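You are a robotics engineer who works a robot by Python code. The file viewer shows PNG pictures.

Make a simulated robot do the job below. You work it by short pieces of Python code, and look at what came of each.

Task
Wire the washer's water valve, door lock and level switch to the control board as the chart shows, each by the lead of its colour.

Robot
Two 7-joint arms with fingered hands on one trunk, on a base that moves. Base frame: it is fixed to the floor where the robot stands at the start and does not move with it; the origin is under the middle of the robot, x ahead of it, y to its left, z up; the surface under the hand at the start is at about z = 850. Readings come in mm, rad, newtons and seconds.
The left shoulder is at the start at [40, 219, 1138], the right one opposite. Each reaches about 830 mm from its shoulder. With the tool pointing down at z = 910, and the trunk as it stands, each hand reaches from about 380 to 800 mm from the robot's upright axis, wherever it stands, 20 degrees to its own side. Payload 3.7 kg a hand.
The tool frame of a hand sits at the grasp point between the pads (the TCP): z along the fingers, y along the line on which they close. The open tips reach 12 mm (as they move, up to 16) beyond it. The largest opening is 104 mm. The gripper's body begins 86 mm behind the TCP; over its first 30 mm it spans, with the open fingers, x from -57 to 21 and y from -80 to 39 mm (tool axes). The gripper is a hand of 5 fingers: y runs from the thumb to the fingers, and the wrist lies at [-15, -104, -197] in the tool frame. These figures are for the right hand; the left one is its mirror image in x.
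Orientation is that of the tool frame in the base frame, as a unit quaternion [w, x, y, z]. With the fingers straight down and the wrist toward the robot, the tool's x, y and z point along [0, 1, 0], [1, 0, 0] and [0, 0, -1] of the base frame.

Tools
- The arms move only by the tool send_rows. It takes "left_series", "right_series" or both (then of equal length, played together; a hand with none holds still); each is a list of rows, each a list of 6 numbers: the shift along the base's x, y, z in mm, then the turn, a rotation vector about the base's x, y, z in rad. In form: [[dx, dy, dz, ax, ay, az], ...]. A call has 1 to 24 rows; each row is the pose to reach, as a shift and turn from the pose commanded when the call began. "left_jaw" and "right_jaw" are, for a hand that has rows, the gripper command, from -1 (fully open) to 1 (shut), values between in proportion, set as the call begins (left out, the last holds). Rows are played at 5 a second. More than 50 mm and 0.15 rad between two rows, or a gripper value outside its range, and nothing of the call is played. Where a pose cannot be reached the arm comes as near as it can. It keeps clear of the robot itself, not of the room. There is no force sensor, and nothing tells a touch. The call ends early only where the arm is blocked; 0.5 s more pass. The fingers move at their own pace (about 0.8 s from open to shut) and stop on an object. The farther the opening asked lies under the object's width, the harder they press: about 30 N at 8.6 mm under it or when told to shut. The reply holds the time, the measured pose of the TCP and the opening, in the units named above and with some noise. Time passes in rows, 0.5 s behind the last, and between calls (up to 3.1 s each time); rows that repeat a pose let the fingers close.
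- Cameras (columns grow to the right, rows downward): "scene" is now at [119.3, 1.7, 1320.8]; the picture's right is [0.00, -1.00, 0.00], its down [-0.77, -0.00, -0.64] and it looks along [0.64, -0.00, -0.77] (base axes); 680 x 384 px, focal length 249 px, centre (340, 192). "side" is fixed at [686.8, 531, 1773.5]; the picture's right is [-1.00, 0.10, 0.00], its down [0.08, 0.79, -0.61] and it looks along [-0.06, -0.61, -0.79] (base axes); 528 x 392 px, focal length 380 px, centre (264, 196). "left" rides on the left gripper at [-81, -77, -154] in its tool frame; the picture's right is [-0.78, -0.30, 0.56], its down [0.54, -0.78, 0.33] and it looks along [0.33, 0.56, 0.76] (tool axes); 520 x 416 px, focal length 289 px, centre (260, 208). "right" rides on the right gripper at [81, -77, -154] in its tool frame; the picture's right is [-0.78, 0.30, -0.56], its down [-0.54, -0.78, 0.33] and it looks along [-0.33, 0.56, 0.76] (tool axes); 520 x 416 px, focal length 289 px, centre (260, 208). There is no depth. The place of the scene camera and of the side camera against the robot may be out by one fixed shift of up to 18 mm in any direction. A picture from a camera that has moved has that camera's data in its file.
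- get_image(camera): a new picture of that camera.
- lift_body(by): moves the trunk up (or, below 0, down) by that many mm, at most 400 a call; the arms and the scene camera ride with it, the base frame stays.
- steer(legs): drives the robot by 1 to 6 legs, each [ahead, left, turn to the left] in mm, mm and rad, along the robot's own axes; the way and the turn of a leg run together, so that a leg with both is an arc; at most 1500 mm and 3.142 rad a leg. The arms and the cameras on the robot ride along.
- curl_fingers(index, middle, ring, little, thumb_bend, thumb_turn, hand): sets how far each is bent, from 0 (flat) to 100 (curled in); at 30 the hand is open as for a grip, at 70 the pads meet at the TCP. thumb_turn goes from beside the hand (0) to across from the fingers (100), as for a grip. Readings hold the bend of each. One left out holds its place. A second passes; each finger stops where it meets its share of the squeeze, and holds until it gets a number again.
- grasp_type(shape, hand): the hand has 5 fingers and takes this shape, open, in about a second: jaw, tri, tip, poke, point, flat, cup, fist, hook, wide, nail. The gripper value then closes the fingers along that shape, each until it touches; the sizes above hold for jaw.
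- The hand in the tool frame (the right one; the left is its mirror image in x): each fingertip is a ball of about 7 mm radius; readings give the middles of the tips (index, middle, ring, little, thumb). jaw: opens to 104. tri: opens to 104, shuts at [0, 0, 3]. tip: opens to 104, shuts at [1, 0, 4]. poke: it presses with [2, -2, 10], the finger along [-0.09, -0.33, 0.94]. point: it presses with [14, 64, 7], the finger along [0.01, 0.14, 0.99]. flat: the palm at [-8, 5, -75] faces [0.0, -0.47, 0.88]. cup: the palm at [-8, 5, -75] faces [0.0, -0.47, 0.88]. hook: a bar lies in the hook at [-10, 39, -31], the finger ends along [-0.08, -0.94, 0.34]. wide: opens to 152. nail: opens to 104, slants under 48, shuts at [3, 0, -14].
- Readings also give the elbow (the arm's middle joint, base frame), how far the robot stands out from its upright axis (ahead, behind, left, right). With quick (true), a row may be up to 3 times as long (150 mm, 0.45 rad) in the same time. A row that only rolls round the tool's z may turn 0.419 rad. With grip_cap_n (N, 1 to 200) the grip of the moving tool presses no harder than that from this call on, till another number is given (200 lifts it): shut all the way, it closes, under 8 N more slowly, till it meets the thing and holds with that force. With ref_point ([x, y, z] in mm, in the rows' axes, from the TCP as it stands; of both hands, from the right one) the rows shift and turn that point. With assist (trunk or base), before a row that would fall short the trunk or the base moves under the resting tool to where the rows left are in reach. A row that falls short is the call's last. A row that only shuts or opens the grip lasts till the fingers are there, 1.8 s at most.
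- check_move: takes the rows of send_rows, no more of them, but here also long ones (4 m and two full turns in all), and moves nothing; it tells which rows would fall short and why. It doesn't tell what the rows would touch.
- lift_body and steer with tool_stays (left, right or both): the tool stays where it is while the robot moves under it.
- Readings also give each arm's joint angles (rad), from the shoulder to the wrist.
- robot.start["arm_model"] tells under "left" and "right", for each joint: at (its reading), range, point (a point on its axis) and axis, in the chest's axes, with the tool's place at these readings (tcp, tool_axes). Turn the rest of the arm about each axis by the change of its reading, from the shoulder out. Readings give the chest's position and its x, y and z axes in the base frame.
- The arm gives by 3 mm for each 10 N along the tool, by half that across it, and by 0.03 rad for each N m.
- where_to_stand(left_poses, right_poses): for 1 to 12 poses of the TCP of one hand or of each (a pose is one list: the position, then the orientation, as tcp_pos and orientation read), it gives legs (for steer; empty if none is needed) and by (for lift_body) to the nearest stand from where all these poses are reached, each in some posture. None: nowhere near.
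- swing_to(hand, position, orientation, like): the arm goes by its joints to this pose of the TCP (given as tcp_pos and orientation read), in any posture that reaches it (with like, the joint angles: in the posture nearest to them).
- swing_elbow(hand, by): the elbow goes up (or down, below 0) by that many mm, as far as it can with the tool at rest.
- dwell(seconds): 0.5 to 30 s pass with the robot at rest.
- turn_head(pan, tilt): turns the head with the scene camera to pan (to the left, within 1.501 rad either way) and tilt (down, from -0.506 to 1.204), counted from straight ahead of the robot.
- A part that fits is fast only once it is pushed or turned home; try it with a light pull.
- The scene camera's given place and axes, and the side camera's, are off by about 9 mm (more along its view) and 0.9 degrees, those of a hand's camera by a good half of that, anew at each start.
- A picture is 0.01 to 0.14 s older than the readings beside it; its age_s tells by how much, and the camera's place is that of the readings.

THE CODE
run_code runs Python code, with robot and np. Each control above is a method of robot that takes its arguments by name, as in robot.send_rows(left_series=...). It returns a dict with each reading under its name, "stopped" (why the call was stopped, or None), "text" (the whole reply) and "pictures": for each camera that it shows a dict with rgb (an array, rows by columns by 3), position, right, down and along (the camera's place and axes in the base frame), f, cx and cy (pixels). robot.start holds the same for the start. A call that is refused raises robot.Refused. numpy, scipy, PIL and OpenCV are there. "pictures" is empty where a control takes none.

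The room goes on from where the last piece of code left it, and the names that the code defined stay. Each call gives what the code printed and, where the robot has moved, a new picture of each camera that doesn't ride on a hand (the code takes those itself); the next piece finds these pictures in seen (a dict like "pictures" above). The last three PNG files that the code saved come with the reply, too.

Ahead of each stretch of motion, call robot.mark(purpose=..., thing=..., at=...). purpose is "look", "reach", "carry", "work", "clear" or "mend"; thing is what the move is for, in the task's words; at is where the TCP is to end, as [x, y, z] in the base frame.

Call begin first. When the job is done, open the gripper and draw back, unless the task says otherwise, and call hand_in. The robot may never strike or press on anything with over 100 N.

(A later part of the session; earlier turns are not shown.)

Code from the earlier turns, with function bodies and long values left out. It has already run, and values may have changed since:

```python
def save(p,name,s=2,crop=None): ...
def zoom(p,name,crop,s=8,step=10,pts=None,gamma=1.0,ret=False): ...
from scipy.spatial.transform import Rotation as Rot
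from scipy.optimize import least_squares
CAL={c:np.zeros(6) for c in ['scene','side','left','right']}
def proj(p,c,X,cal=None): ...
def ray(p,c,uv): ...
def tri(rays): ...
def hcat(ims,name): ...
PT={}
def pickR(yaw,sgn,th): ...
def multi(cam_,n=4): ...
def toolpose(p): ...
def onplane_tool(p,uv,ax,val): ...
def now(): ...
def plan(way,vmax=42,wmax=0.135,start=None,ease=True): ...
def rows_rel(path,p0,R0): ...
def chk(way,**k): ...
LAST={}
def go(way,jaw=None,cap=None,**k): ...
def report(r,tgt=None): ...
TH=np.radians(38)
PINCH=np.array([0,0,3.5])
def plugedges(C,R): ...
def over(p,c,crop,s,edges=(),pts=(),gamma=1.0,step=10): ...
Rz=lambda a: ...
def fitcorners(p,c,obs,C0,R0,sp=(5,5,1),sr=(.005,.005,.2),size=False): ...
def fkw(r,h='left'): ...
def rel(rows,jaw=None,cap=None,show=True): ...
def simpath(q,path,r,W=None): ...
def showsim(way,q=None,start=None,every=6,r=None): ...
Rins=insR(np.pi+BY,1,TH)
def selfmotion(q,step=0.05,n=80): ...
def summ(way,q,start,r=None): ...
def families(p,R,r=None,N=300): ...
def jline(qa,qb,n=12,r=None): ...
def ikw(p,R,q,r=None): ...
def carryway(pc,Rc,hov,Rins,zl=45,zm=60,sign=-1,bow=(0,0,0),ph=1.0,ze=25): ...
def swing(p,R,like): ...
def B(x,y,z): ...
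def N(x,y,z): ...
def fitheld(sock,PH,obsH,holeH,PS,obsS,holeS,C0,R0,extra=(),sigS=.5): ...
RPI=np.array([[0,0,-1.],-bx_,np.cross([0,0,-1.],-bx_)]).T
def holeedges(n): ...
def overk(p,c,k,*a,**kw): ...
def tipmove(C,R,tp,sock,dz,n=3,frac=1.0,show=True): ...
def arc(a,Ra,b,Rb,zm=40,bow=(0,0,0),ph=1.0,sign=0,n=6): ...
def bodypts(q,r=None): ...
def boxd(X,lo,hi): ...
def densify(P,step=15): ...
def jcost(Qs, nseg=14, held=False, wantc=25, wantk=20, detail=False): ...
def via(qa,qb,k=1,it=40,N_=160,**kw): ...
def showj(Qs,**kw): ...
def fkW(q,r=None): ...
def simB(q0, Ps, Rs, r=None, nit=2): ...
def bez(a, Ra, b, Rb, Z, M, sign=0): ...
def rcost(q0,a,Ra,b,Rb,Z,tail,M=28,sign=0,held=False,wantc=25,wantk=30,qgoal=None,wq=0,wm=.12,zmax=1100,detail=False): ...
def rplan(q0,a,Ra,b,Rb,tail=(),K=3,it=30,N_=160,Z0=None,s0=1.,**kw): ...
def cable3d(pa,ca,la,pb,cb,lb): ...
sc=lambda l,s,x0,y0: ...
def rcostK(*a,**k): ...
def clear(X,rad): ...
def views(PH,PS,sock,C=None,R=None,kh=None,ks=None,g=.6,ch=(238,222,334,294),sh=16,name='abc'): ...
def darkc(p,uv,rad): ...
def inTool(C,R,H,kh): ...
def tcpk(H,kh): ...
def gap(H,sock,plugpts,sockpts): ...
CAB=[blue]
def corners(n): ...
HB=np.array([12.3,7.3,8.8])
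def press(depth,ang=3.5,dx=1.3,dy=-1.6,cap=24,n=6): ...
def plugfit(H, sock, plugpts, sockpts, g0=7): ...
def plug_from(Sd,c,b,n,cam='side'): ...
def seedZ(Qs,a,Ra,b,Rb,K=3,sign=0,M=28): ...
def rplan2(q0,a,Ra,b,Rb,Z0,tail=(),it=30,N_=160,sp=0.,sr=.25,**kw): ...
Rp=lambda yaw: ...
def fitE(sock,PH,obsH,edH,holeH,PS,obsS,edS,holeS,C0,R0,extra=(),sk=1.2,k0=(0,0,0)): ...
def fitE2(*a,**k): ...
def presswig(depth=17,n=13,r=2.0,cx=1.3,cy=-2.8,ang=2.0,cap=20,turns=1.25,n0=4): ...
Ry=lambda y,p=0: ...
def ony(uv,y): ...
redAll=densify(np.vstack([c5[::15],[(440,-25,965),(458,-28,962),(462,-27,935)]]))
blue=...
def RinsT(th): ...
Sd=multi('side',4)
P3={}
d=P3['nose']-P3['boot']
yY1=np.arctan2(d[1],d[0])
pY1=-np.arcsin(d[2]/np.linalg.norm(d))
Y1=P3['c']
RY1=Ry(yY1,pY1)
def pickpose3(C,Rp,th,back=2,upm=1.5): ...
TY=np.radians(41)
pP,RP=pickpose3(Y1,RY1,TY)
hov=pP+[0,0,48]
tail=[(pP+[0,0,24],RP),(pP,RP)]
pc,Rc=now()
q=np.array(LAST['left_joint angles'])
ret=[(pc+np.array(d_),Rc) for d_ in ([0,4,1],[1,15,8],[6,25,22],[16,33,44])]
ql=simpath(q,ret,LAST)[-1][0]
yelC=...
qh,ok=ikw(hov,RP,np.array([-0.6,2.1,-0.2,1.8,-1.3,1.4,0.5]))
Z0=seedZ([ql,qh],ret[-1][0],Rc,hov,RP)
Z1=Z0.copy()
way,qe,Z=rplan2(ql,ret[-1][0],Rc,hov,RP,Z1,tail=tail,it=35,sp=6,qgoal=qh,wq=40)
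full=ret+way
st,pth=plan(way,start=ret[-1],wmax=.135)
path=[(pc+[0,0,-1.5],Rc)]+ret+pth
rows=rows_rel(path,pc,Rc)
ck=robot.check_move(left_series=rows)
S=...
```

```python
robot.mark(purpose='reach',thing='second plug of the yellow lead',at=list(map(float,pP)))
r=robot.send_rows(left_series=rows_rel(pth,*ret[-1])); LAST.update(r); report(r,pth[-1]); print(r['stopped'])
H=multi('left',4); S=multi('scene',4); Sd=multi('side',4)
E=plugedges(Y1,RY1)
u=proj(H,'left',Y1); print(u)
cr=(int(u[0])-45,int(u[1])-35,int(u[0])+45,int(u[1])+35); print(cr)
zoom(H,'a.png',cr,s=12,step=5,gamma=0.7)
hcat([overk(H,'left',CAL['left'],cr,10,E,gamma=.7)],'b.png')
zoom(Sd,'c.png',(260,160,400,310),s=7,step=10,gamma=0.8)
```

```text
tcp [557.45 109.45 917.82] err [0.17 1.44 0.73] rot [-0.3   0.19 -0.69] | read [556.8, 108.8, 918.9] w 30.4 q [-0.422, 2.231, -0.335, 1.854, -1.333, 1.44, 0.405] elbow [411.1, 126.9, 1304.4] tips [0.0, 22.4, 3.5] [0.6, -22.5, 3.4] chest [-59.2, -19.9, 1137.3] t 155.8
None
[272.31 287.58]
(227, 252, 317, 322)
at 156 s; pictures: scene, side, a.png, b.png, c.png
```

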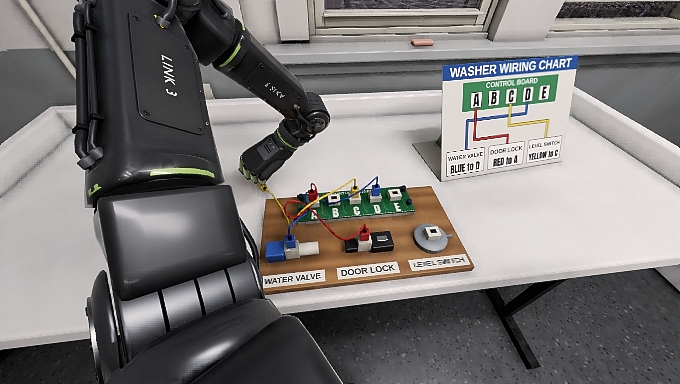

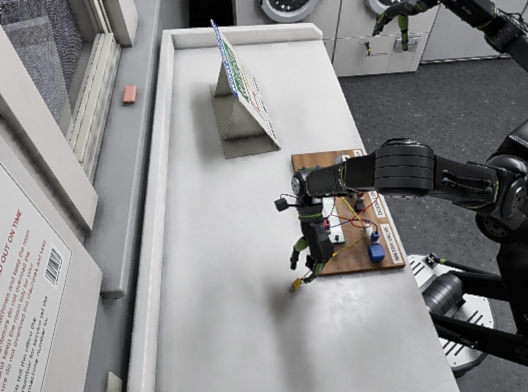

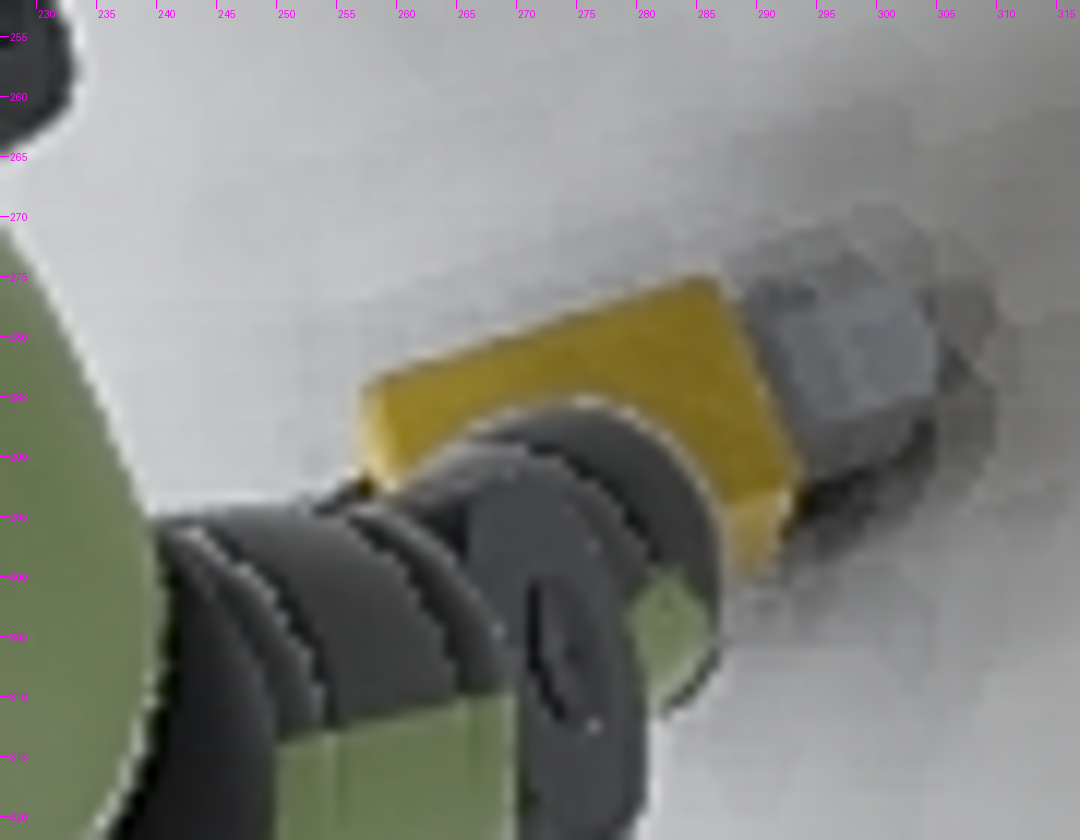

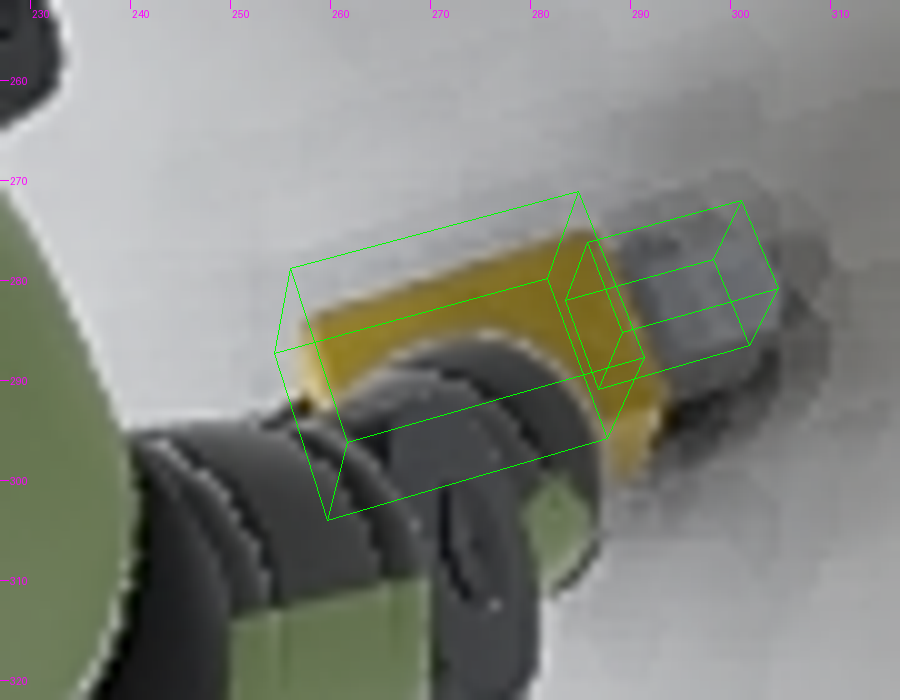

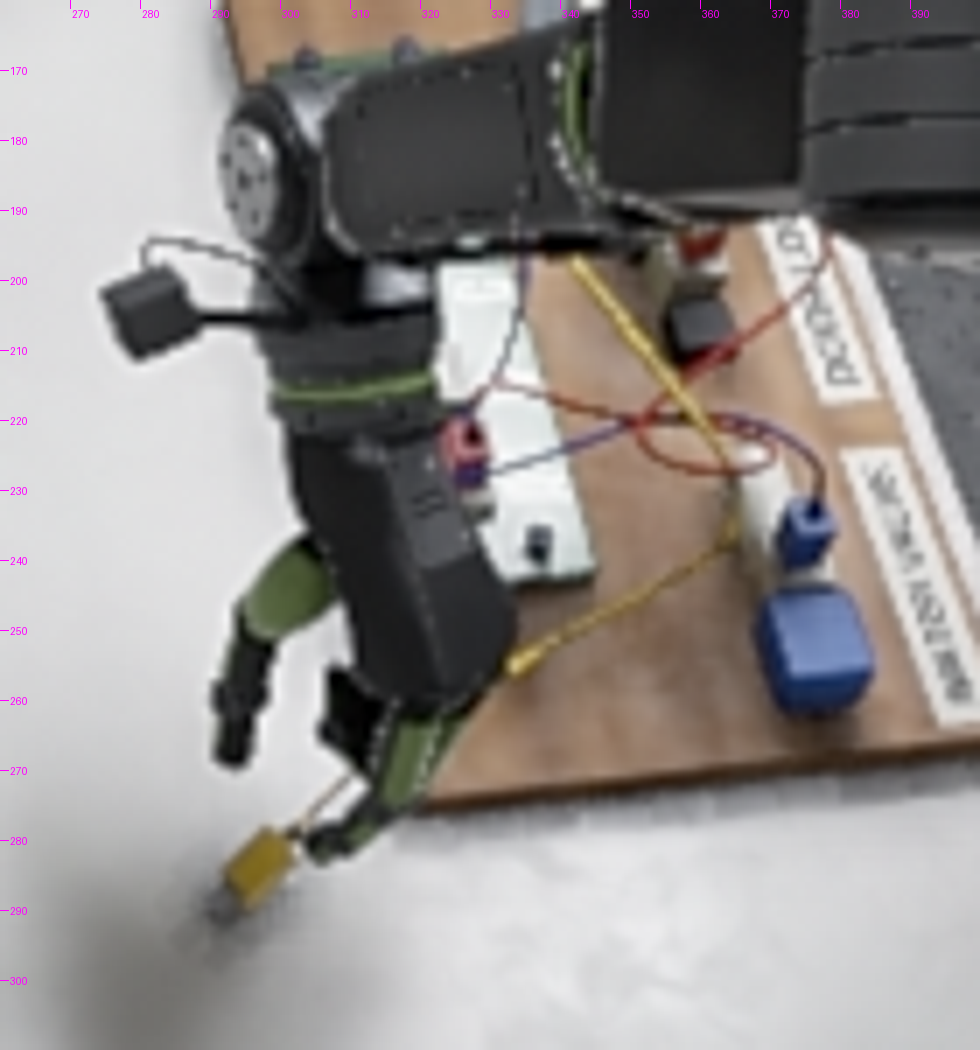

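```python
C,Rq,sz,rs=fitcorners(H,'left',[((-1,1,1),(257.5,283.7)),((1,1,1),(286.4,274.6)),((1,-1,1),(294.2,291.3)),((1,-1,-1),(290.6,299.5))],Y1,RY1,sp=(5,5,.4),sr=(.03,.03,.1))
print(C,Rot.from_matrix(Rq).as_euler('ZYX',degrees=True),rs)
pP,RP=pickpose3(C,Rq,TY,back=2.3); pc,Rc=now(); print(pP,pP-pc)
r=go([(pP+[0,0,22],RP),(pP+[0,0,6],RP),(pP+[0,0,1],RP)],jaw=0.56,vmax=14)
H=multi('left',4)
cr=(215,215,325,300)
zoom(H,'a.png',cr,s=10,step=5,gamma=0.7)
C2=C
```

```text
[562.7  107.   864.16] [37.17 11.94 -0.52] [ 0.34  0.09  0.1   0.03 -0.32 -0.07 -0.12 -0.04]
[559.78 104.83 869.16] [  2.32  -4.62 -48.65]
tcp [560.81 103.81 871.55] err [ 1.03 -1.02  1.39] rot [0.13 0.06 0.43] | read [560.0, 103.1, 871.3] w 20.5 q [-0.653, 2.187, -0.215, 1.77, -1.335, 1.379, 0.501] elbow [429.9, 104.9, 1266.4] tips [-1.1, 19.7, 5.3] [-0.6, -18.3, 3.7] chest [-60.1, -20.7, 1138.2] t 157.2
at 157 s; pictures: scene, side, a.png
```

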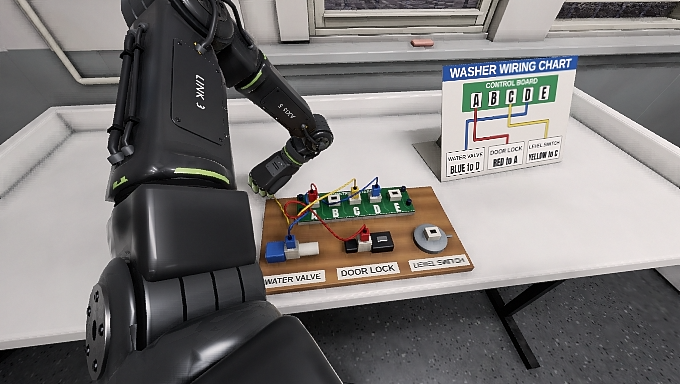

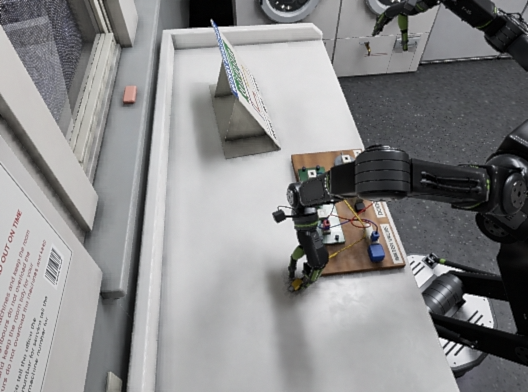

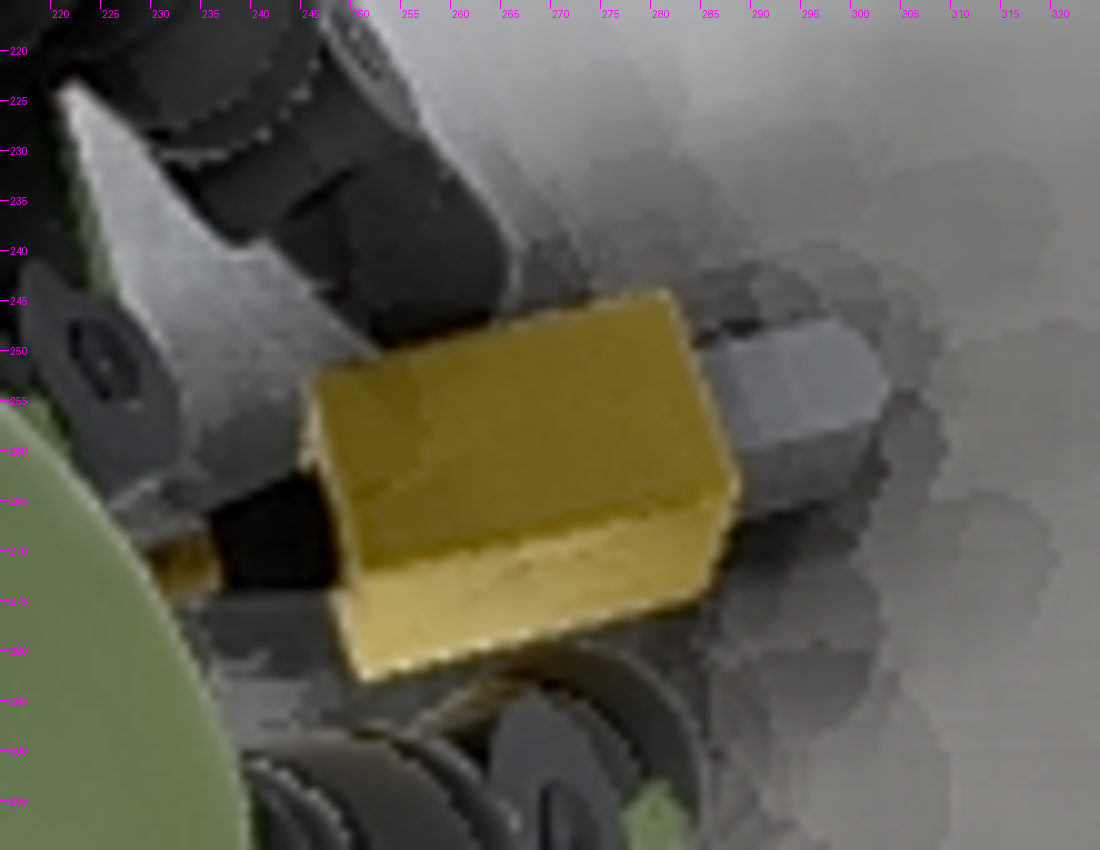

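```python
obs=[((-1,1,1),(246.0,252.0)),((1,1,1),(281.5,243.7)),((1,-1,1),(289,263)),((-1,-1,1),(251.5,272.5)),((-1,-1,-1),(251,283.3)),((1,-1,-1),(285.8,274.3))]
C,Rq,sz,rs=fitcorners(H,'left',obs,C2,Rq,sp=(5,5,.9),sr=(.03,.03,.1)); print(C,Rot.from_matrix(Rq).as_euler('ZYX',degrees=True),rs)
tp,Rt=toolpose(H); pP,RP=pickpose3(C,Rq,TY,back=2.6,upm=1.5); d=pP-tp; print('shift',d, 'n',d@Rq)
d=np.clip(d,-2,2); d[2]=np.clip(d[2],-1.5,0.3)
rel([d*.6,d,d,d],jaw=1,cap=10)
H=multi('left',4)
zoom(H,'a.png',(225,225,325,300),s=10,step=5,gamma=0.7)
```

```text
[563.2  105.67 865.47] [36.68  9.3  -0.87] [ 0.15  0.22 -0.11  0.29 -0.43  0.07  0.44 -0.31  0.32 -0.2  -0.38  0.04]
shift [-0.98 -0.58 -1.2 ] n [-0.93  0.14 -1.37]
tcp [558.77 104.79 870.36] | read [559.9, 103.2, 871.0] w 16.0 q [-0.656, 2.187, -0.213, 1.773, -1.335, 1.377, 0.504] elbow [428.5, 104.2, 1268.9] tips [-0.5, 12.1, 3.3] [0.0, -14.4, 2.5] chest [-60.1, -20.7, 1138.2] t 159.0
at 159 s; pictures: scene, side, a.png
```

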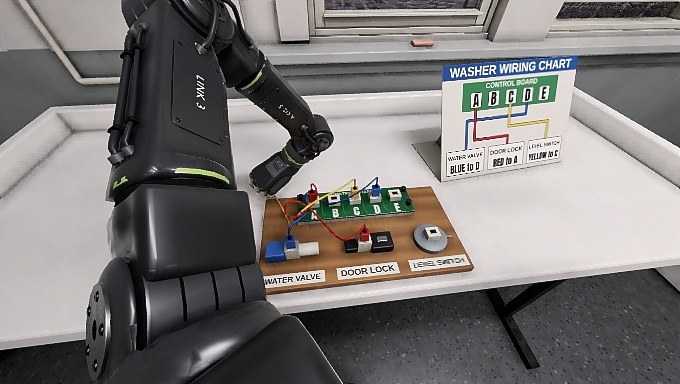

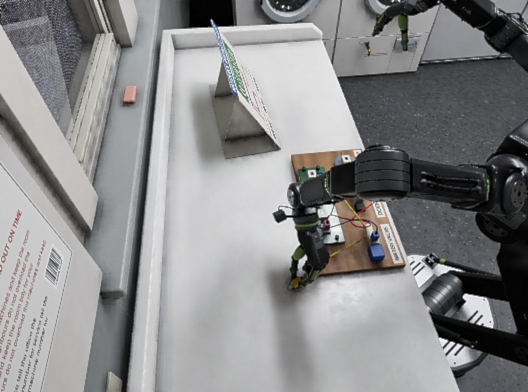

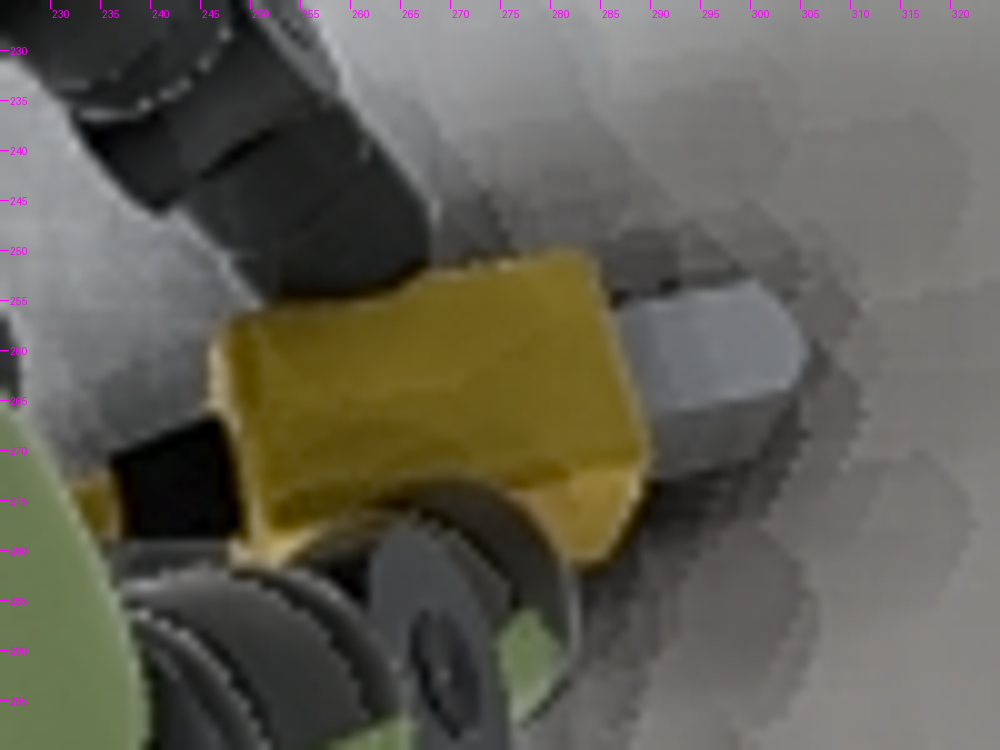

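```python
zoom(H,'a.png',(240,242,312,290),s=15,step=2,gamma=0.7)
def inhand(H,obs,th):
    tp,Rt=toolpose(H); Rp0=Rt@pickR(0,1,th).T; C0=tp+Rt@PINCH
    S_=np.array([o[0] for o in obs],float); U=np.array([o[1] for o in obs],float)
    def res(x):
        R=Rot.from_rotvec(x[3:6]).as_matrix()@Rp0; C=C0+Rt@x[:3]
        return np.r_[((proj(H,'left',C+(S_*HB)@R.T)-U)/.4).ravel(),x[0]/6,(x[1]+2.2)/.4,x[2]/6,x[3:6]/.2]
    x=least_squares(res,np.zeros(6)).x; R=Rot.from_rotvec(x[3:6]).as_matrix()@Rp0; C=C0+Rt@x[:3]
    print('pinch in plug frame',R.T@(C0-C),'rot',np.degrees(Rp0.T@x[3:6]))
inhand(H,[((-1,1,1),(247,256.5)),((1,1,1),(284,249.5)),((1,-1,1),(290.3,270.5)),((-1,-1,1),(251.7,278.3)),((1,-1,-1),(286,281))],TY)
print('R1:');inhand(H,[((-1,1,1),(247,255.7)),((1,1,1),(283.5,247.7)),((1,-1,1),(291,267.3)),((-1,-1,1),(252.5,277.3)),((1,-1,-1),(286.8,278.5))],TH)
print('Y2:');inhand(H,[((-1,1,1),(249.3,254.7)),((1,1,1),(286.5,246.5)),((1,-1,1),(293.5,267.5)),((1,-1,-1),(291,277.5))],np.radians(34))
print('ref:');inhand(H,[((-1,1,1),(248.7,253.5)),((1,1,1),(285.3,245.7)),((1,-1,1),(292.5,266.5))],TH)
print([robot.get_image(camera='left').get('left_gripper_width') for i in range(1)])
```

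```text
pinch in plug frame [-1.81  3.22  3.99] rot [ 2.27 -3.04 -4.53]
R1:
pinch in plug frame [-1.87  2.94  2.37] rot [ 1.28 -0.34 -1.89]
Y2:
pinch in plug frame [-4.12  2.74  2.13] rot [ 1.28  0.02 -4.28]
ref:
pinch in plug frame [-2.68  2.25 -0.73] rot [ 7.32  0.6  -1.67]
[None]
at 159 s; pictures: a.png
```

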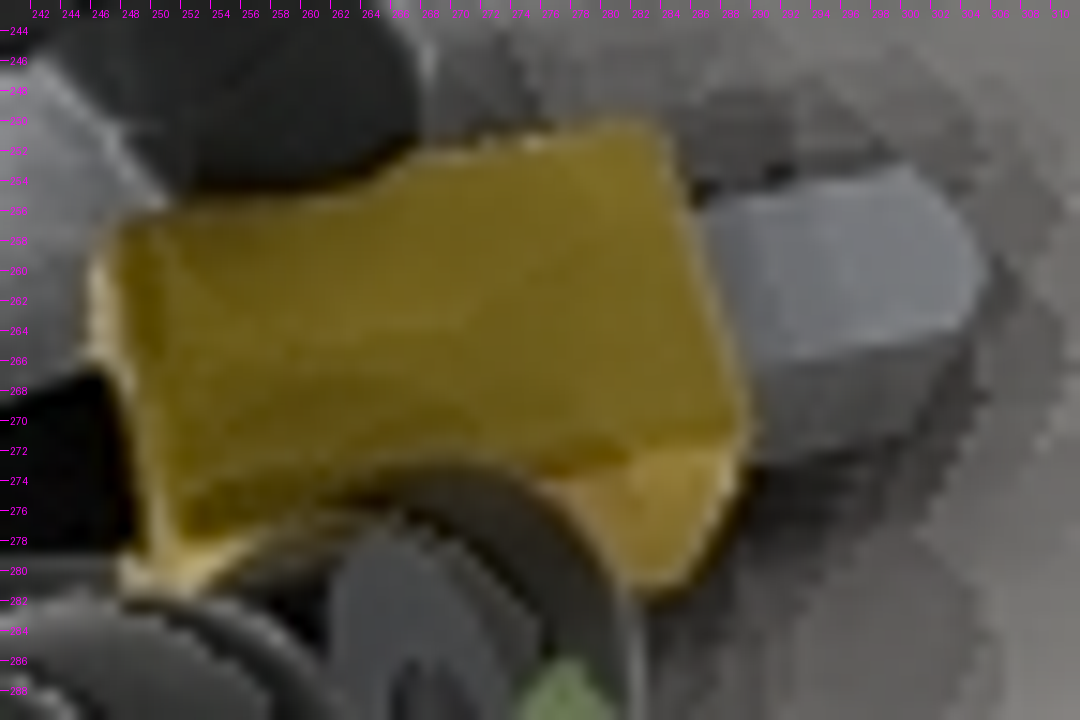

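```python
pc,Rc=now(); q=np.array(LAST['left_joint angles'])
Rrel=pickR(0,1,TY).T@Rot.from_rotvec(np.radians([1.5,-1.5,-4.0])).as_matrix()   # plug axes in tool frame
RL=RPI@Rrel.T; print(RL, np.degrees(Rot.from_matrix(RL@Rins.T).as_rotvec()))
ring=densify([(410,-10,950),(400,15,950),(375,22,950),(358,5,950),(375,-12,950),(410,-22,950)])
CAB[:]=[blue,redAll,yelC[:-14],ring]
lift=[(pc+[0,0,z],Rc) for z in (8,20,35)]; ql=simpath(q,lift,LAST)[-1][0]
hv=PT['LS']+[-2.5,4.5,54]-RL@PINCH
qL,ok=ikw(hv,RL,np.array([-0.82,2.11,0.3,1.97,0.21,0.58,0])); print(qL,ok)
for f in families(hv-[0,0,35],RL)[:8]: print(f[0],round(f[1],2),'elb',f[2][3].round(0))
Z0=seedZ([ql,qL],lift[-1][0],Rc,hv,RL); print(Z0)
Z1=Z0.copy(); Z1[:,:3]=[[-25,15,115],[-20,0,0],[0,0,45]]
tl=[(hv-[0,0,18],RL),(hv-[0,0,39],RL)]
way,qe,Z=rplan2(ql,lift[-1][0],Rc,hv,RL,Z1,tail=tl,it=40,sp=5,held=True,qgoal=qL,wq=15,wm=.2)
full=[lift[-1]]+way
print(summ(full,q,(pc,Rc)))
```

```text
[[ 0.08 -1.   -0.01]
 [-0.63 -0.05 -0.77]
 [ 0.77  0.07 -0.64]] [1.41 4.07 1.39]
[-0.68  2.11  0.23  1.99  0.22  0.64  0.11] True
[ 0.65  1.27 -0.78  1.96  2.23 -0.86 -2.17] 0.55 elb [ 434.  168. 1062.]
[ 1.21  1.35 -1.45  1.96 -0.69  0.73  0.8 ] 0.55 elb [ 444.  163. 1109.]
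[ 0.6   1.26 -0.73  1.96 -0.94  0.87  0.99] 0.55 elb [ 433.  168. 1057.]
[-0.82  2.1   0.28  1.96  0.25  0.62  0.  ] 0.33 elb [ 443.  104. 1236.]
[-0.76  2.4  -0.    1.96 -2.35 -0.78  2.71] 0.17 elb [ 419.   39. 1294.]
[ 2.08 -0.13  2.48  1.96 -1.55 -1.72  2.33] 0.09 elb [ 273. -187. 1278.]
[ 2.08 -0.13  2.48  1.96  1.58  1.72 -0.82] 0.09 elb [ 274. -186. 1279.]
[ 0.36  0.22  0.36  1.96  1.39 -1.99 -1.91] 0.02 elb [276.   4. 857.]
[[-46.81 -19.66 -65.82  -0.15   0.05  -0.1 ]
 [  8.56  15.73 -19.03   0.05   0.05  -0.01]
 [ -1.37   0.01  -4.6   -0.01   0.     0.  ]]
{'cost': 727.91, 'L': 489.04, 'rot': 96.7, 'clear': 19.05, 'arm': 74.89, 'cable': -96.4, 'm': 0.2, 'mend': 0.2, 'err': 0.01}
   [523.  66. 954.] [-0.33  2.24 -0.25  1.81 -1.08  1.55  0.39] clr 41 cab 60 elb [ 398.  137. 1315.]
   [480.  14. 996.] [-0.21  2.24 -0.17  1.8  -0.83  1.65  0.41] clr 67 cab 46 elb [ 385.  154. 1325.]
   [ 449.  -36. 1009.] [-0.2   2.21 -0.08  1.79 -0.64  1.62  0.48] clr 77 cab 2 elb [ 388.  159. 1319.]
   [ 426.  -87. 1016.] [-0.23  2.16  0.01  1.78 -0.5   1.54  0.52] clr 80 cab -7 elb [ 396.  161. 1306.]
   [ 405. -141. 1023.] [-0.29  2.1   0.1   1.78 -0.36  1.41  0.55] clr 84 cab 30 elb [ 406.  162. 1289.]
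   [ 380. -198. 1012.] [-0.39  2.03  0.19  1.84 -0.25  1.15  0.55] clr 72 cab 49 elb [ 419.  160. 1265.]
   [ 352. -258.  972.] [-0.66  1.98  0.34  1.96 -0.12  0.74  0.44] clr 32 cab -25 elb [ 437.  144. 1231.]
   [ 344. -273.  959.] [-0.78  1.97  0.42  1.99 -0.07  0.63  0.37] clr 19 cab -96 elb [ 442.  137. 1219.]
   end [-0.95  1.97  0.49  1.96 -0.04  0.6   0.24]
('ok', 'minm 0.32 endm 0.37 dq 0.11', 'minelb 1219', 'q', array([-0.78,  1.97,  0.42,  1.99, -0.07,  0.63,  0.37]), 'elb', array([ 442.,  137., 1219.]))
at 159 s; pictures: none, as the robot has not moved
```

```python
Z2=Z.copy(); Z2[0,2]+=28; Z2[2,2]-=18
info,Ps,Rs,qq,d,dc=rcost(ql,lift[-1][0],Rc,hv,RL,Z2[None],tl,held=True,detail=True); print({k:round(float(v),2) for k,v in info.items()}); print(np.c_[Ps[:28],dc].round(0)[::3],qq[-1])
way=[(Ps[i],Rs[i]) for i in range(28)]; full=[lift[-1]]+way
print(summ(full,q,(pc,Rc))); c_=chk(full,vmax=30); print(c_)
if 'every row' in c_[1]:
    robot.mark(purpose='carry',thing='yellow lead plug to the level switch',at=list(map(float,hv-[0,0,33])))
    r=go(full,jaw=1,cap=12,vmax=30,wmax=.11)
    H=multi('left',4); S=multi('scene',4); Sd=multi('side',3)
    save(H,'a.png',2)
    zoom(S,'b.png',(260,140,480,290),s=5,step=10,gamma=0.8)
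    zoom(Sd,'c.png',(280,130,410,280),s=7,step=10,gamma=0.8)
```

```text
{'cost': 746.64, 'L': 512.08, 'rot': 96.7, 'clear': 19.05, 'arm': 74.89, 'cable': -96.4, 'm': 0.21, 'mend': 0.21, 'err': 0.01}
[[ 546.   92.  923.   58.]
 [ 511.   53.  974.   62.]
 [ 480.   14. 1011.   55.]
 [ 456.  -23. 1034.   46.]
 [ 437.  -61. 1046.   52.]
 [ 420. -100. 1050.   43.]
 [ 405. -141. 1046.   50.]
 [ 387. -183. 1029.   44.]
 [ 366. -228.  999.   62.]
 [ 344. -273.  959.  -96.]] [-0.94  1.98  0.47  1.96 -0.01  0.6   0.22]
('ok', 'minm 0.30 endm 0.39 dq 0.11', 'minelb 1223', 'q', array([-0.76,  1.98,  0.4 ,  1.99, -0.05,  0.63,  0.34]), 'elb', array([ 441.,  135., 1223.]))
(20, 'every row is in reach | ')
tcp [ 345.66 -274.54  957.5 ] err [ 1.31 -1.5  -1.5 ] rot [0.41 0.13 0.07] | read [345.5, -274.9, 957.7] w 15.9 q [-0.764, 1.988, 0.405, 1.993, -0.058, 0.62, 0.367] elbow [442.6, 135.3, 1223.0] tips [-0.5, 12.1, 3.3] [-1.4, -13.7, 1.4] chest [-60.3, -21.1, 1138.2] t 163.4
at 163 s; pictures: scene, side, a.png, b.png, c.png
```

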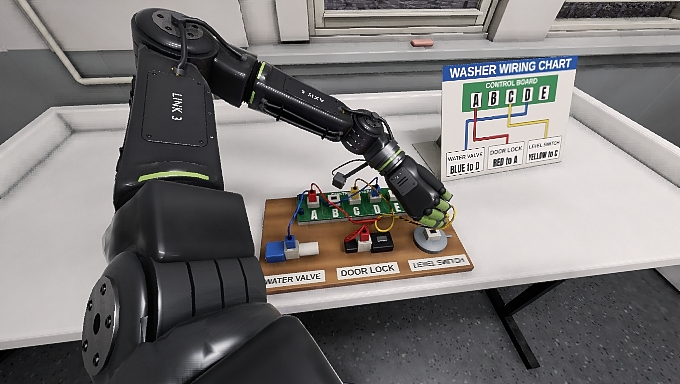

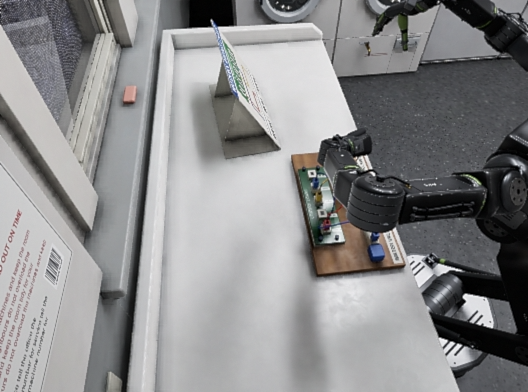

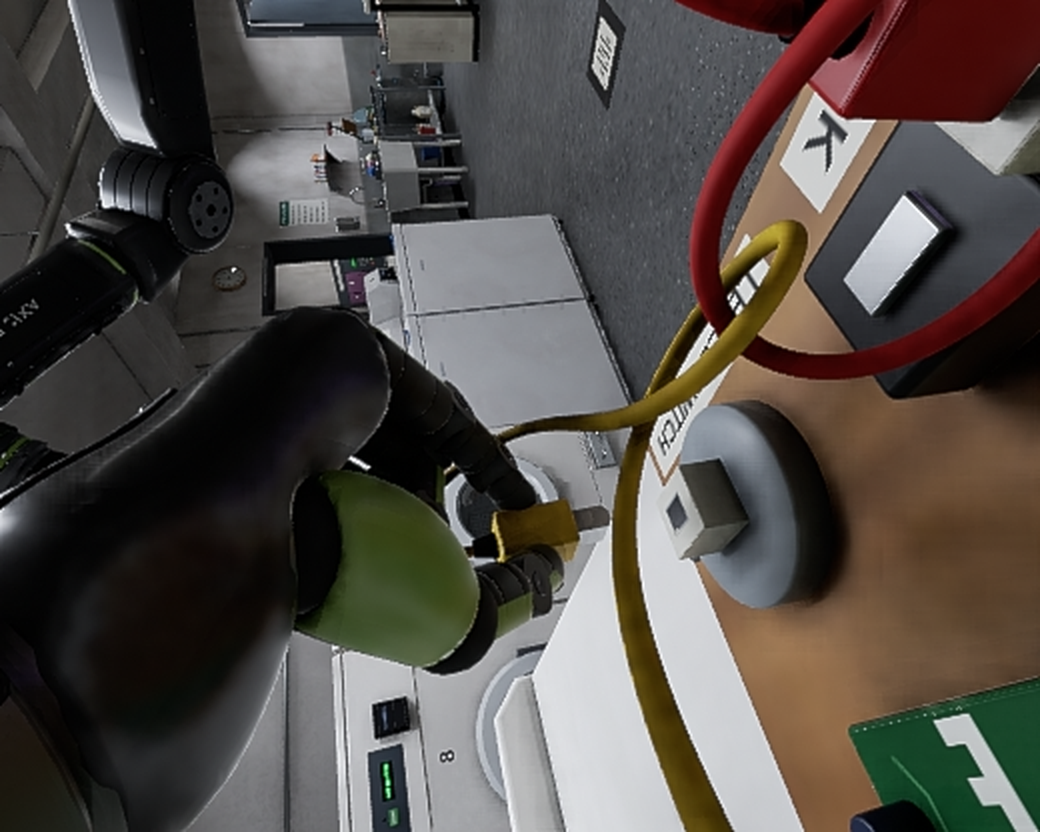

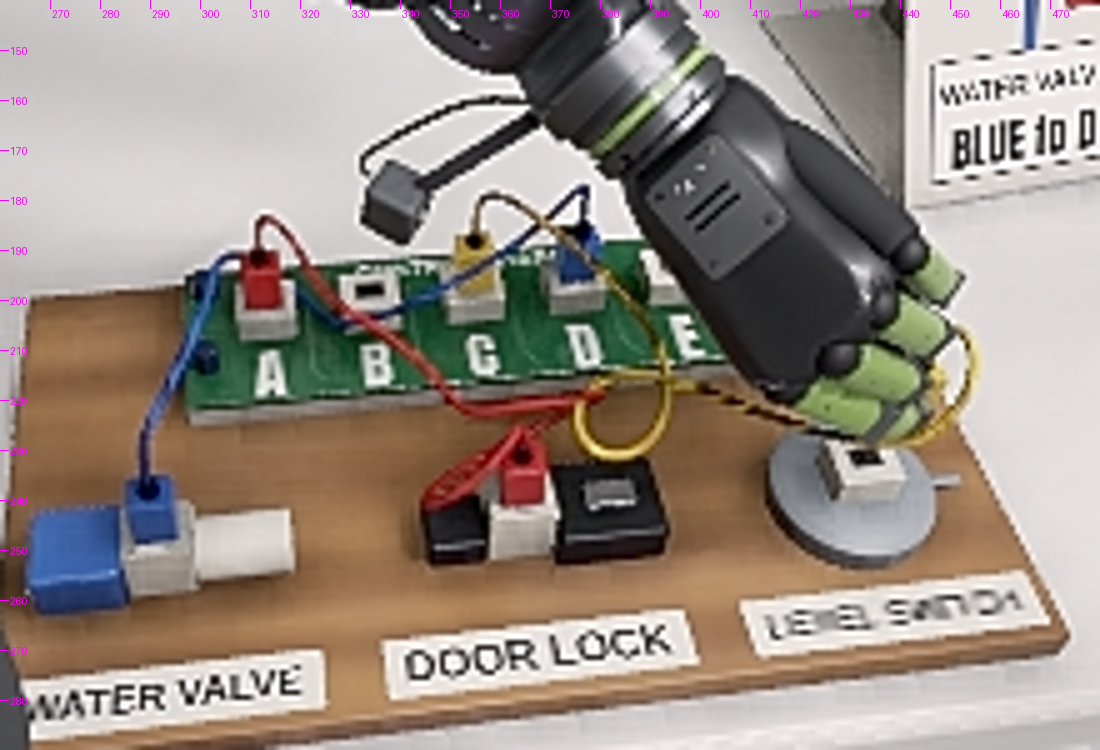

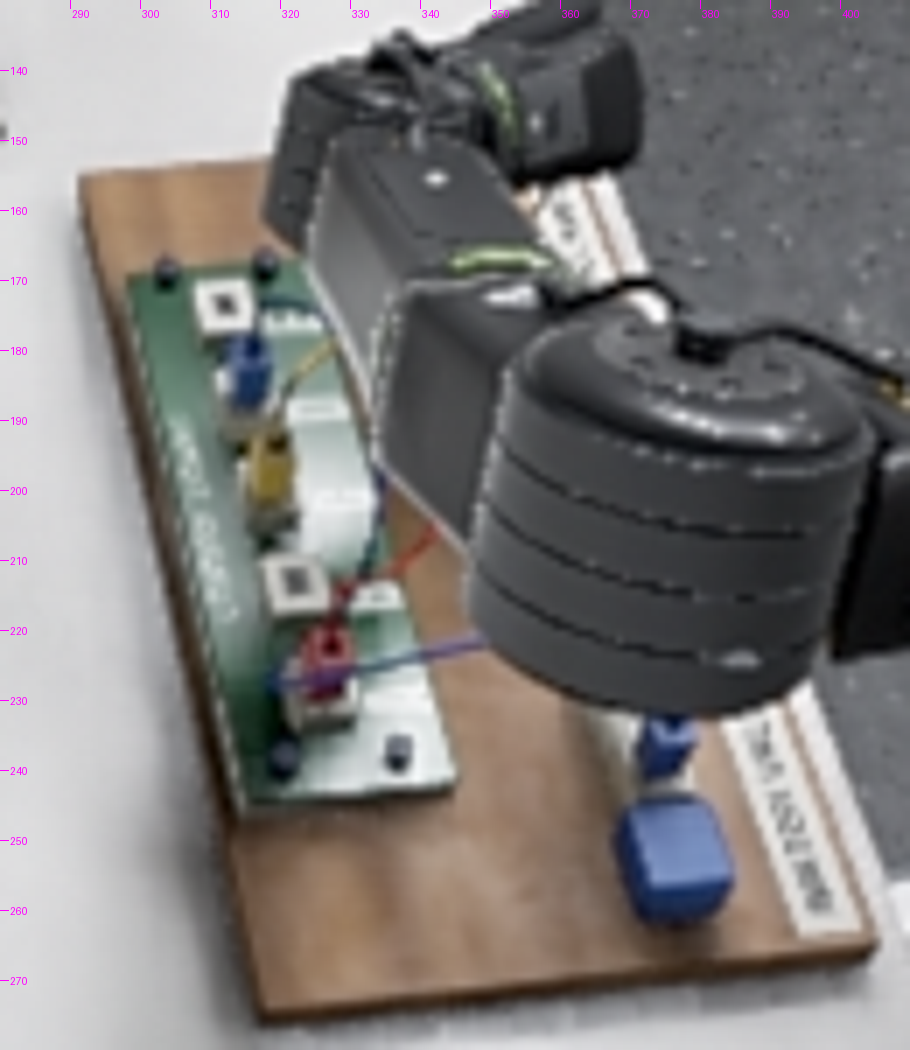

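```python
tp,Rt=toolpose(H); C0=tp+Rt@PINCH+[1.5,-3,-2]
zoom(H,'a.png',(242,238,314,290),s=15,step=2,gamma=0.55)
zoom(H,'b.png',(324,224,378,286),s=15,step=2,gamma=0.9)
zoom(S,'c.png',(420,204,458,242),s=26,step=2,gamma=0.8)
print(proj(S,'scene',PT['LS']),proj(H,'left',PT['LS']),[ (n,proj(S,'scene',PT['LS'+n]).round(1),proj(H,'left',PT['LS'+n]).round(1)) for n in ('pp','pm','mm','mp')])
print([(k,proj(S,'scene',C0+RPI@B(*k)).round(1)) for k in [(-1,1,-1),(-1,-1,-1),(1,1,-1),(-1,1,1)]])
```

```text
[433.17 231.33] [335.62 253.05] [('pp', array([424.9, 227.4]), array([348.7, 259.8])), ('pm', array([437.2, 226.2]), array([336. , 276.4])), ('mm', array([441.7, 235.4]), array([324.7, 247.4])), ('mp', array([429. , 236.7]), array([335.2, 228.5]))]
[((-1, 1, -1), array([448. , 214.9])), ((-1, -1, -1), array([444.9, 209.2])), ((1, 1, -1), array([444. , 222.7])), ((-1, 1, 1), array([439.4, 215.8]))]
at 163 s; pictures: a.png, b.png, c.png
```

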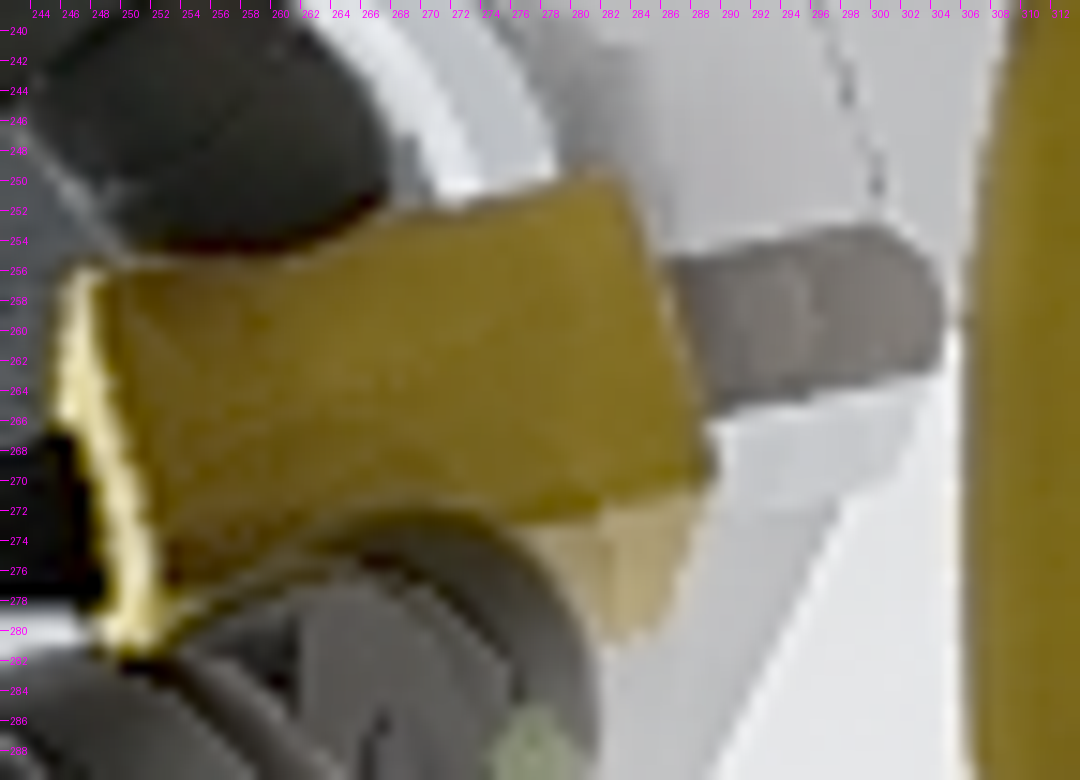

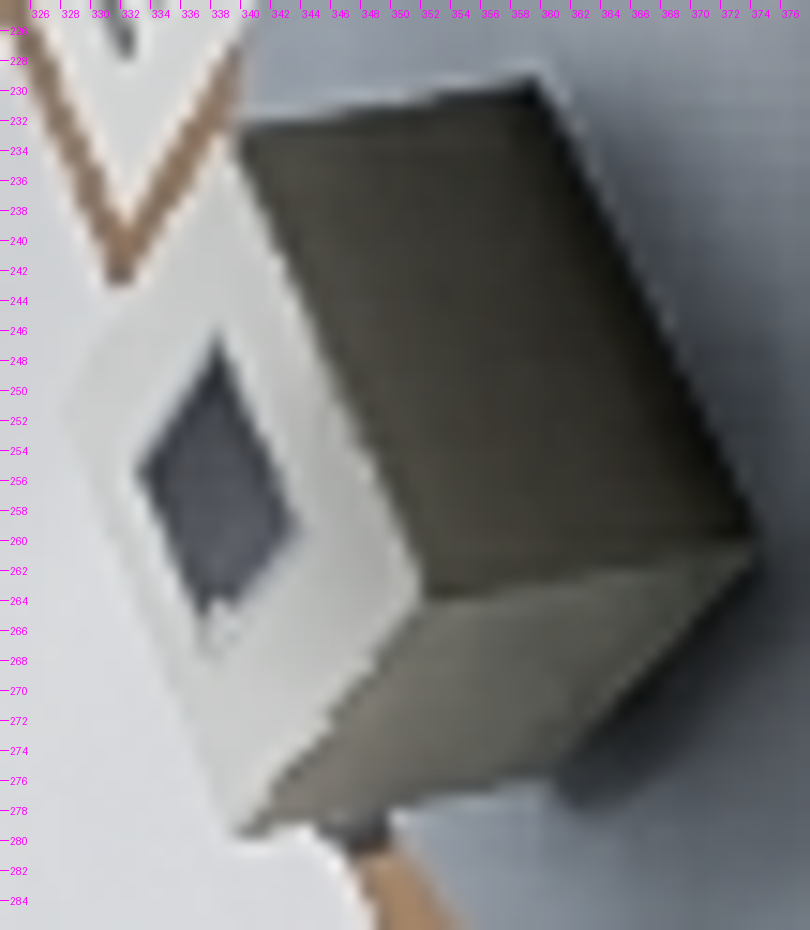

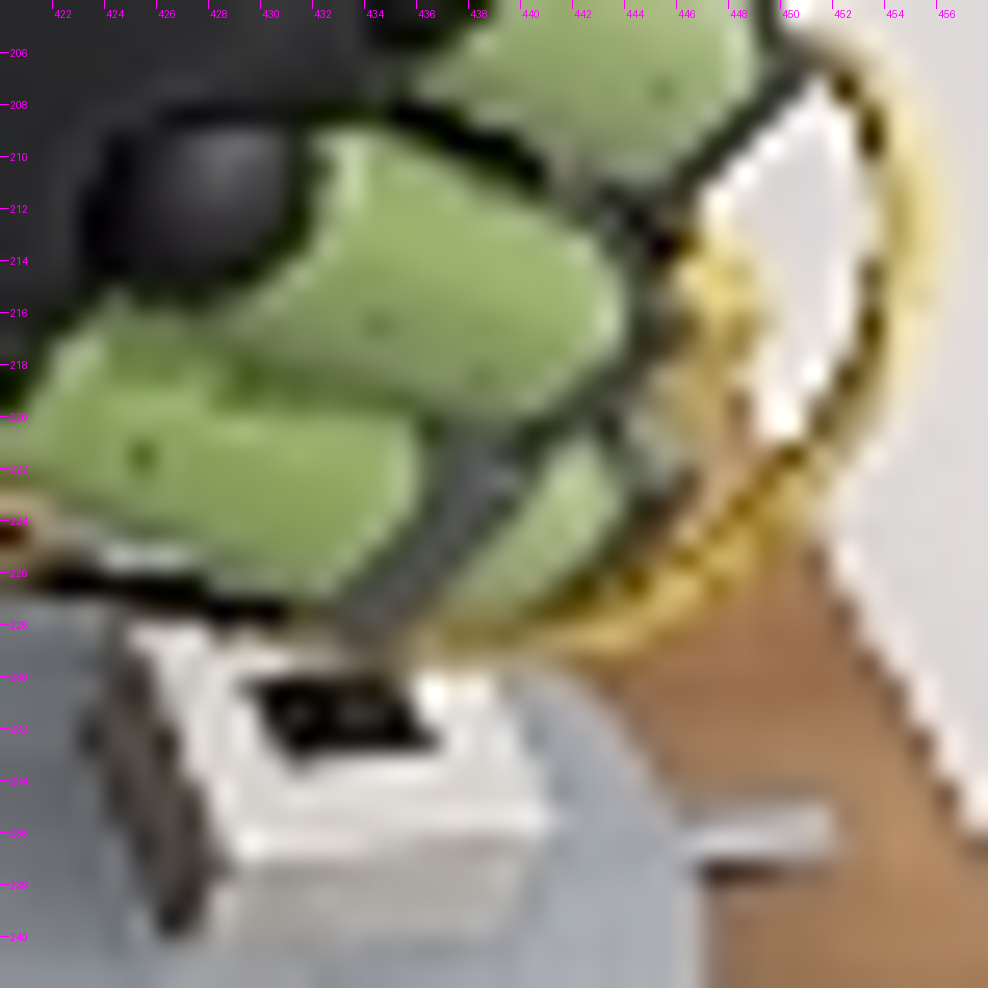

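```python
obsH=[(B(-1,1,1),(247.7,256.0),.4),(B(1,1,1),(283.2,249.2),.4),(B(1,-1,1),(289.8,269.8),.4),(B(1,-1,-1),(285.5,280.4),.4),(B(-1,-1,1),(252.6,278.0),.6)]
edH=[(B(-1,-1,1),B(1,-1,1),(279,272.4),.4),(B(-1,-1,-1),B(-1,1,-1),(245.5,264),.7),
     (N(13,1,1),N(24,1,1),(288,255),.3),(N(13,1,1),N(24,1,1),(299,253),.3),(N(13,-1,1),N(24,-1,1),(291,265.6),.3),(N(13,-1,1),N(24,-1,1),(303,263.2),.3),(N(13,-1,-1),N(24,-1,-1),(292,272.3),.5),(N(13,-1,-1),N(24,-1,-1),(300,270.5),.5)]
obsS=[(B(-1,1,-1),(449.3,216.0),.5)]
edS=[(B(-1,1,-1),B(-1,-1,-1),(447.6,213.0),.4),(B(-1,1,-1),B(1,1,-1),(447.4,220.3),.5)]
C,Rq,kh,ks=fitE('LS',H,obsH,edH,(338.3,256.9),S,obsS,edS,(433.0,231.4),C0,RPI,extra=[('LSmp',(339.3,232.4)),('LSpp',(352.3,264)),('LSpm',(339.3,280.2)),('LSmm',(327.8,251))],k0=(-1.7,-1.7,2.3))
u=proj(S,'scene',PT['LS'])
E=plugedges(C,Rq)+holeedges('LS')
hcat([overk(H,'left',kh,(240,222,380,290),7,E,gamma=.7),overk(S,'scene',ks,(420,204,458,242),17,E,gamma=.7)],'c.png')
tp,Rt=toolpose(H); print(tcpk(H,kh),tp, Rt.T@(C-tcpk(H,kh)))
```

```text
tip-socket [-2.36 -1.87 25.17] sd [0.35 0.81 0.38] rot to fix [ 0.24 -1.3   0.3 ] sd [0.91 0.57 1.02] camoff [-1.35 -2.26  2.93  0.23 -0.37 -0.1 ]
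res [-0.26  1.03  0.21  0.93 -0.06 -0.64  0.02 -1.73  0.2  -1.26  1.51 -0.08 -0.06  0.47 -1.1  -0.9   0.18 -0.05  1.31  0.05 -1.72 -0.44 -0.16  0.21
 -0.55  0.59 -0.89 -0.21 -0.13 -0.97 -0.46 -0.88  0.24  0.49]
[ 341.96 -275.82  957.93] [ 345.66 -274.54  957.5 ] [ 1.18 -3.07  7.27]
at 163 s; pictures: c.png
```

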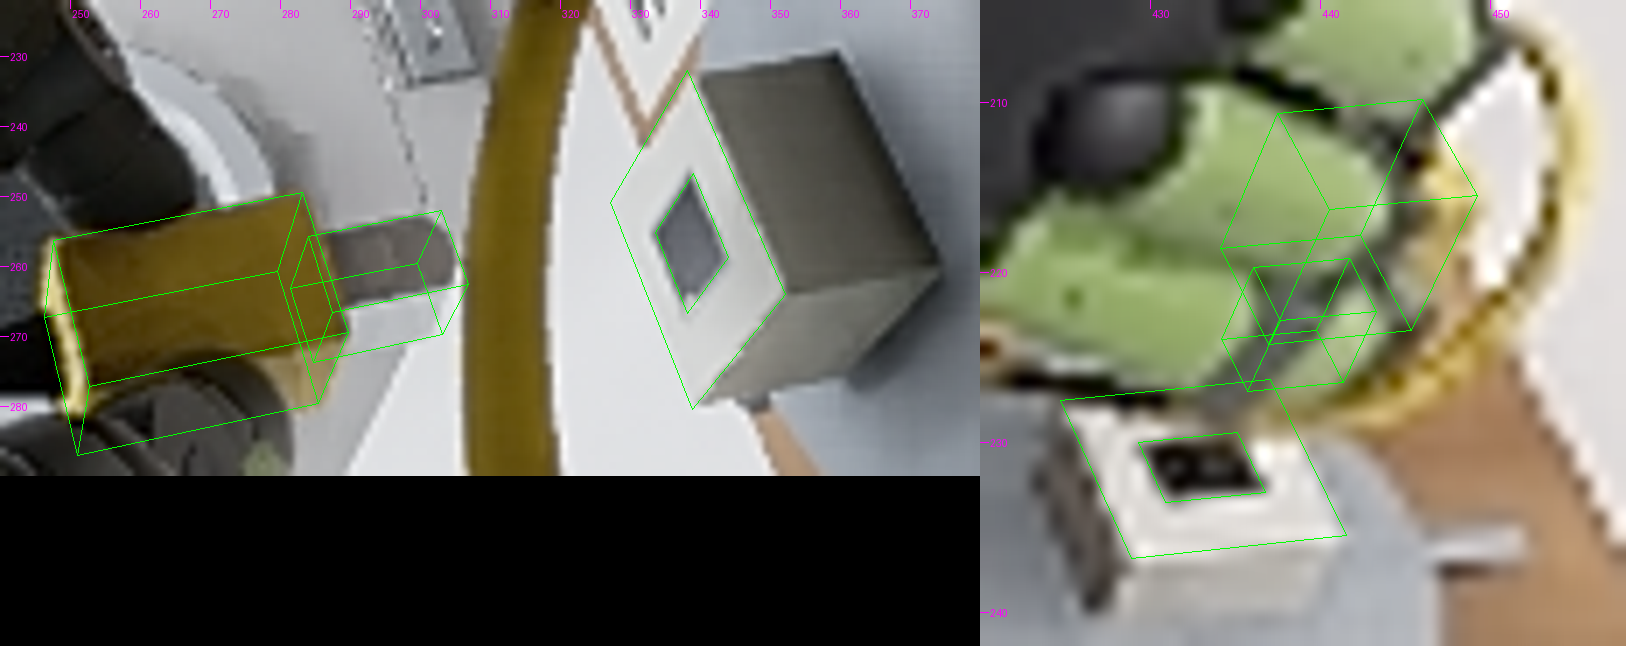

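```python
C,Rq=tipmove(C,Rq,tcpk(H,kh),'LS',3.0,n=4)
H=multi('left',4); S=multi('scene',4)
zoom(H,'a.png',(242,228,330,300),s=12,step=2,gamma=0.7)
E=plugedges(C,Rq)+holeedges('LS')
hcat([overk(H,'left',kh,(240,222,350,300),8,E,gamma=.7),overk(S,'scene',ks,(418,208,456,246),17,E,gamma=.7)],'c.png')
zoom(S,'b.png',(330,165,460,260),s=8,step=10,gamma=0.8)
```

```text
tcp [ 345.97 -273.02  935.21] | read [346.2, -273.4, 935.5] w 15.9 q [-0.834, 1.981, 0.421, 1.995, -0.059, 0.579, 0.305] elbow [444.0, 131.8, 1215.9] tips [-0.5, 12.1, 3.3] [-1.4, -13.7, 1.4] chest [-60.3, -21.2, 1138.2] t 164.5
at 165 s; pictures: scene, side, a.png, c.png, b.png
```

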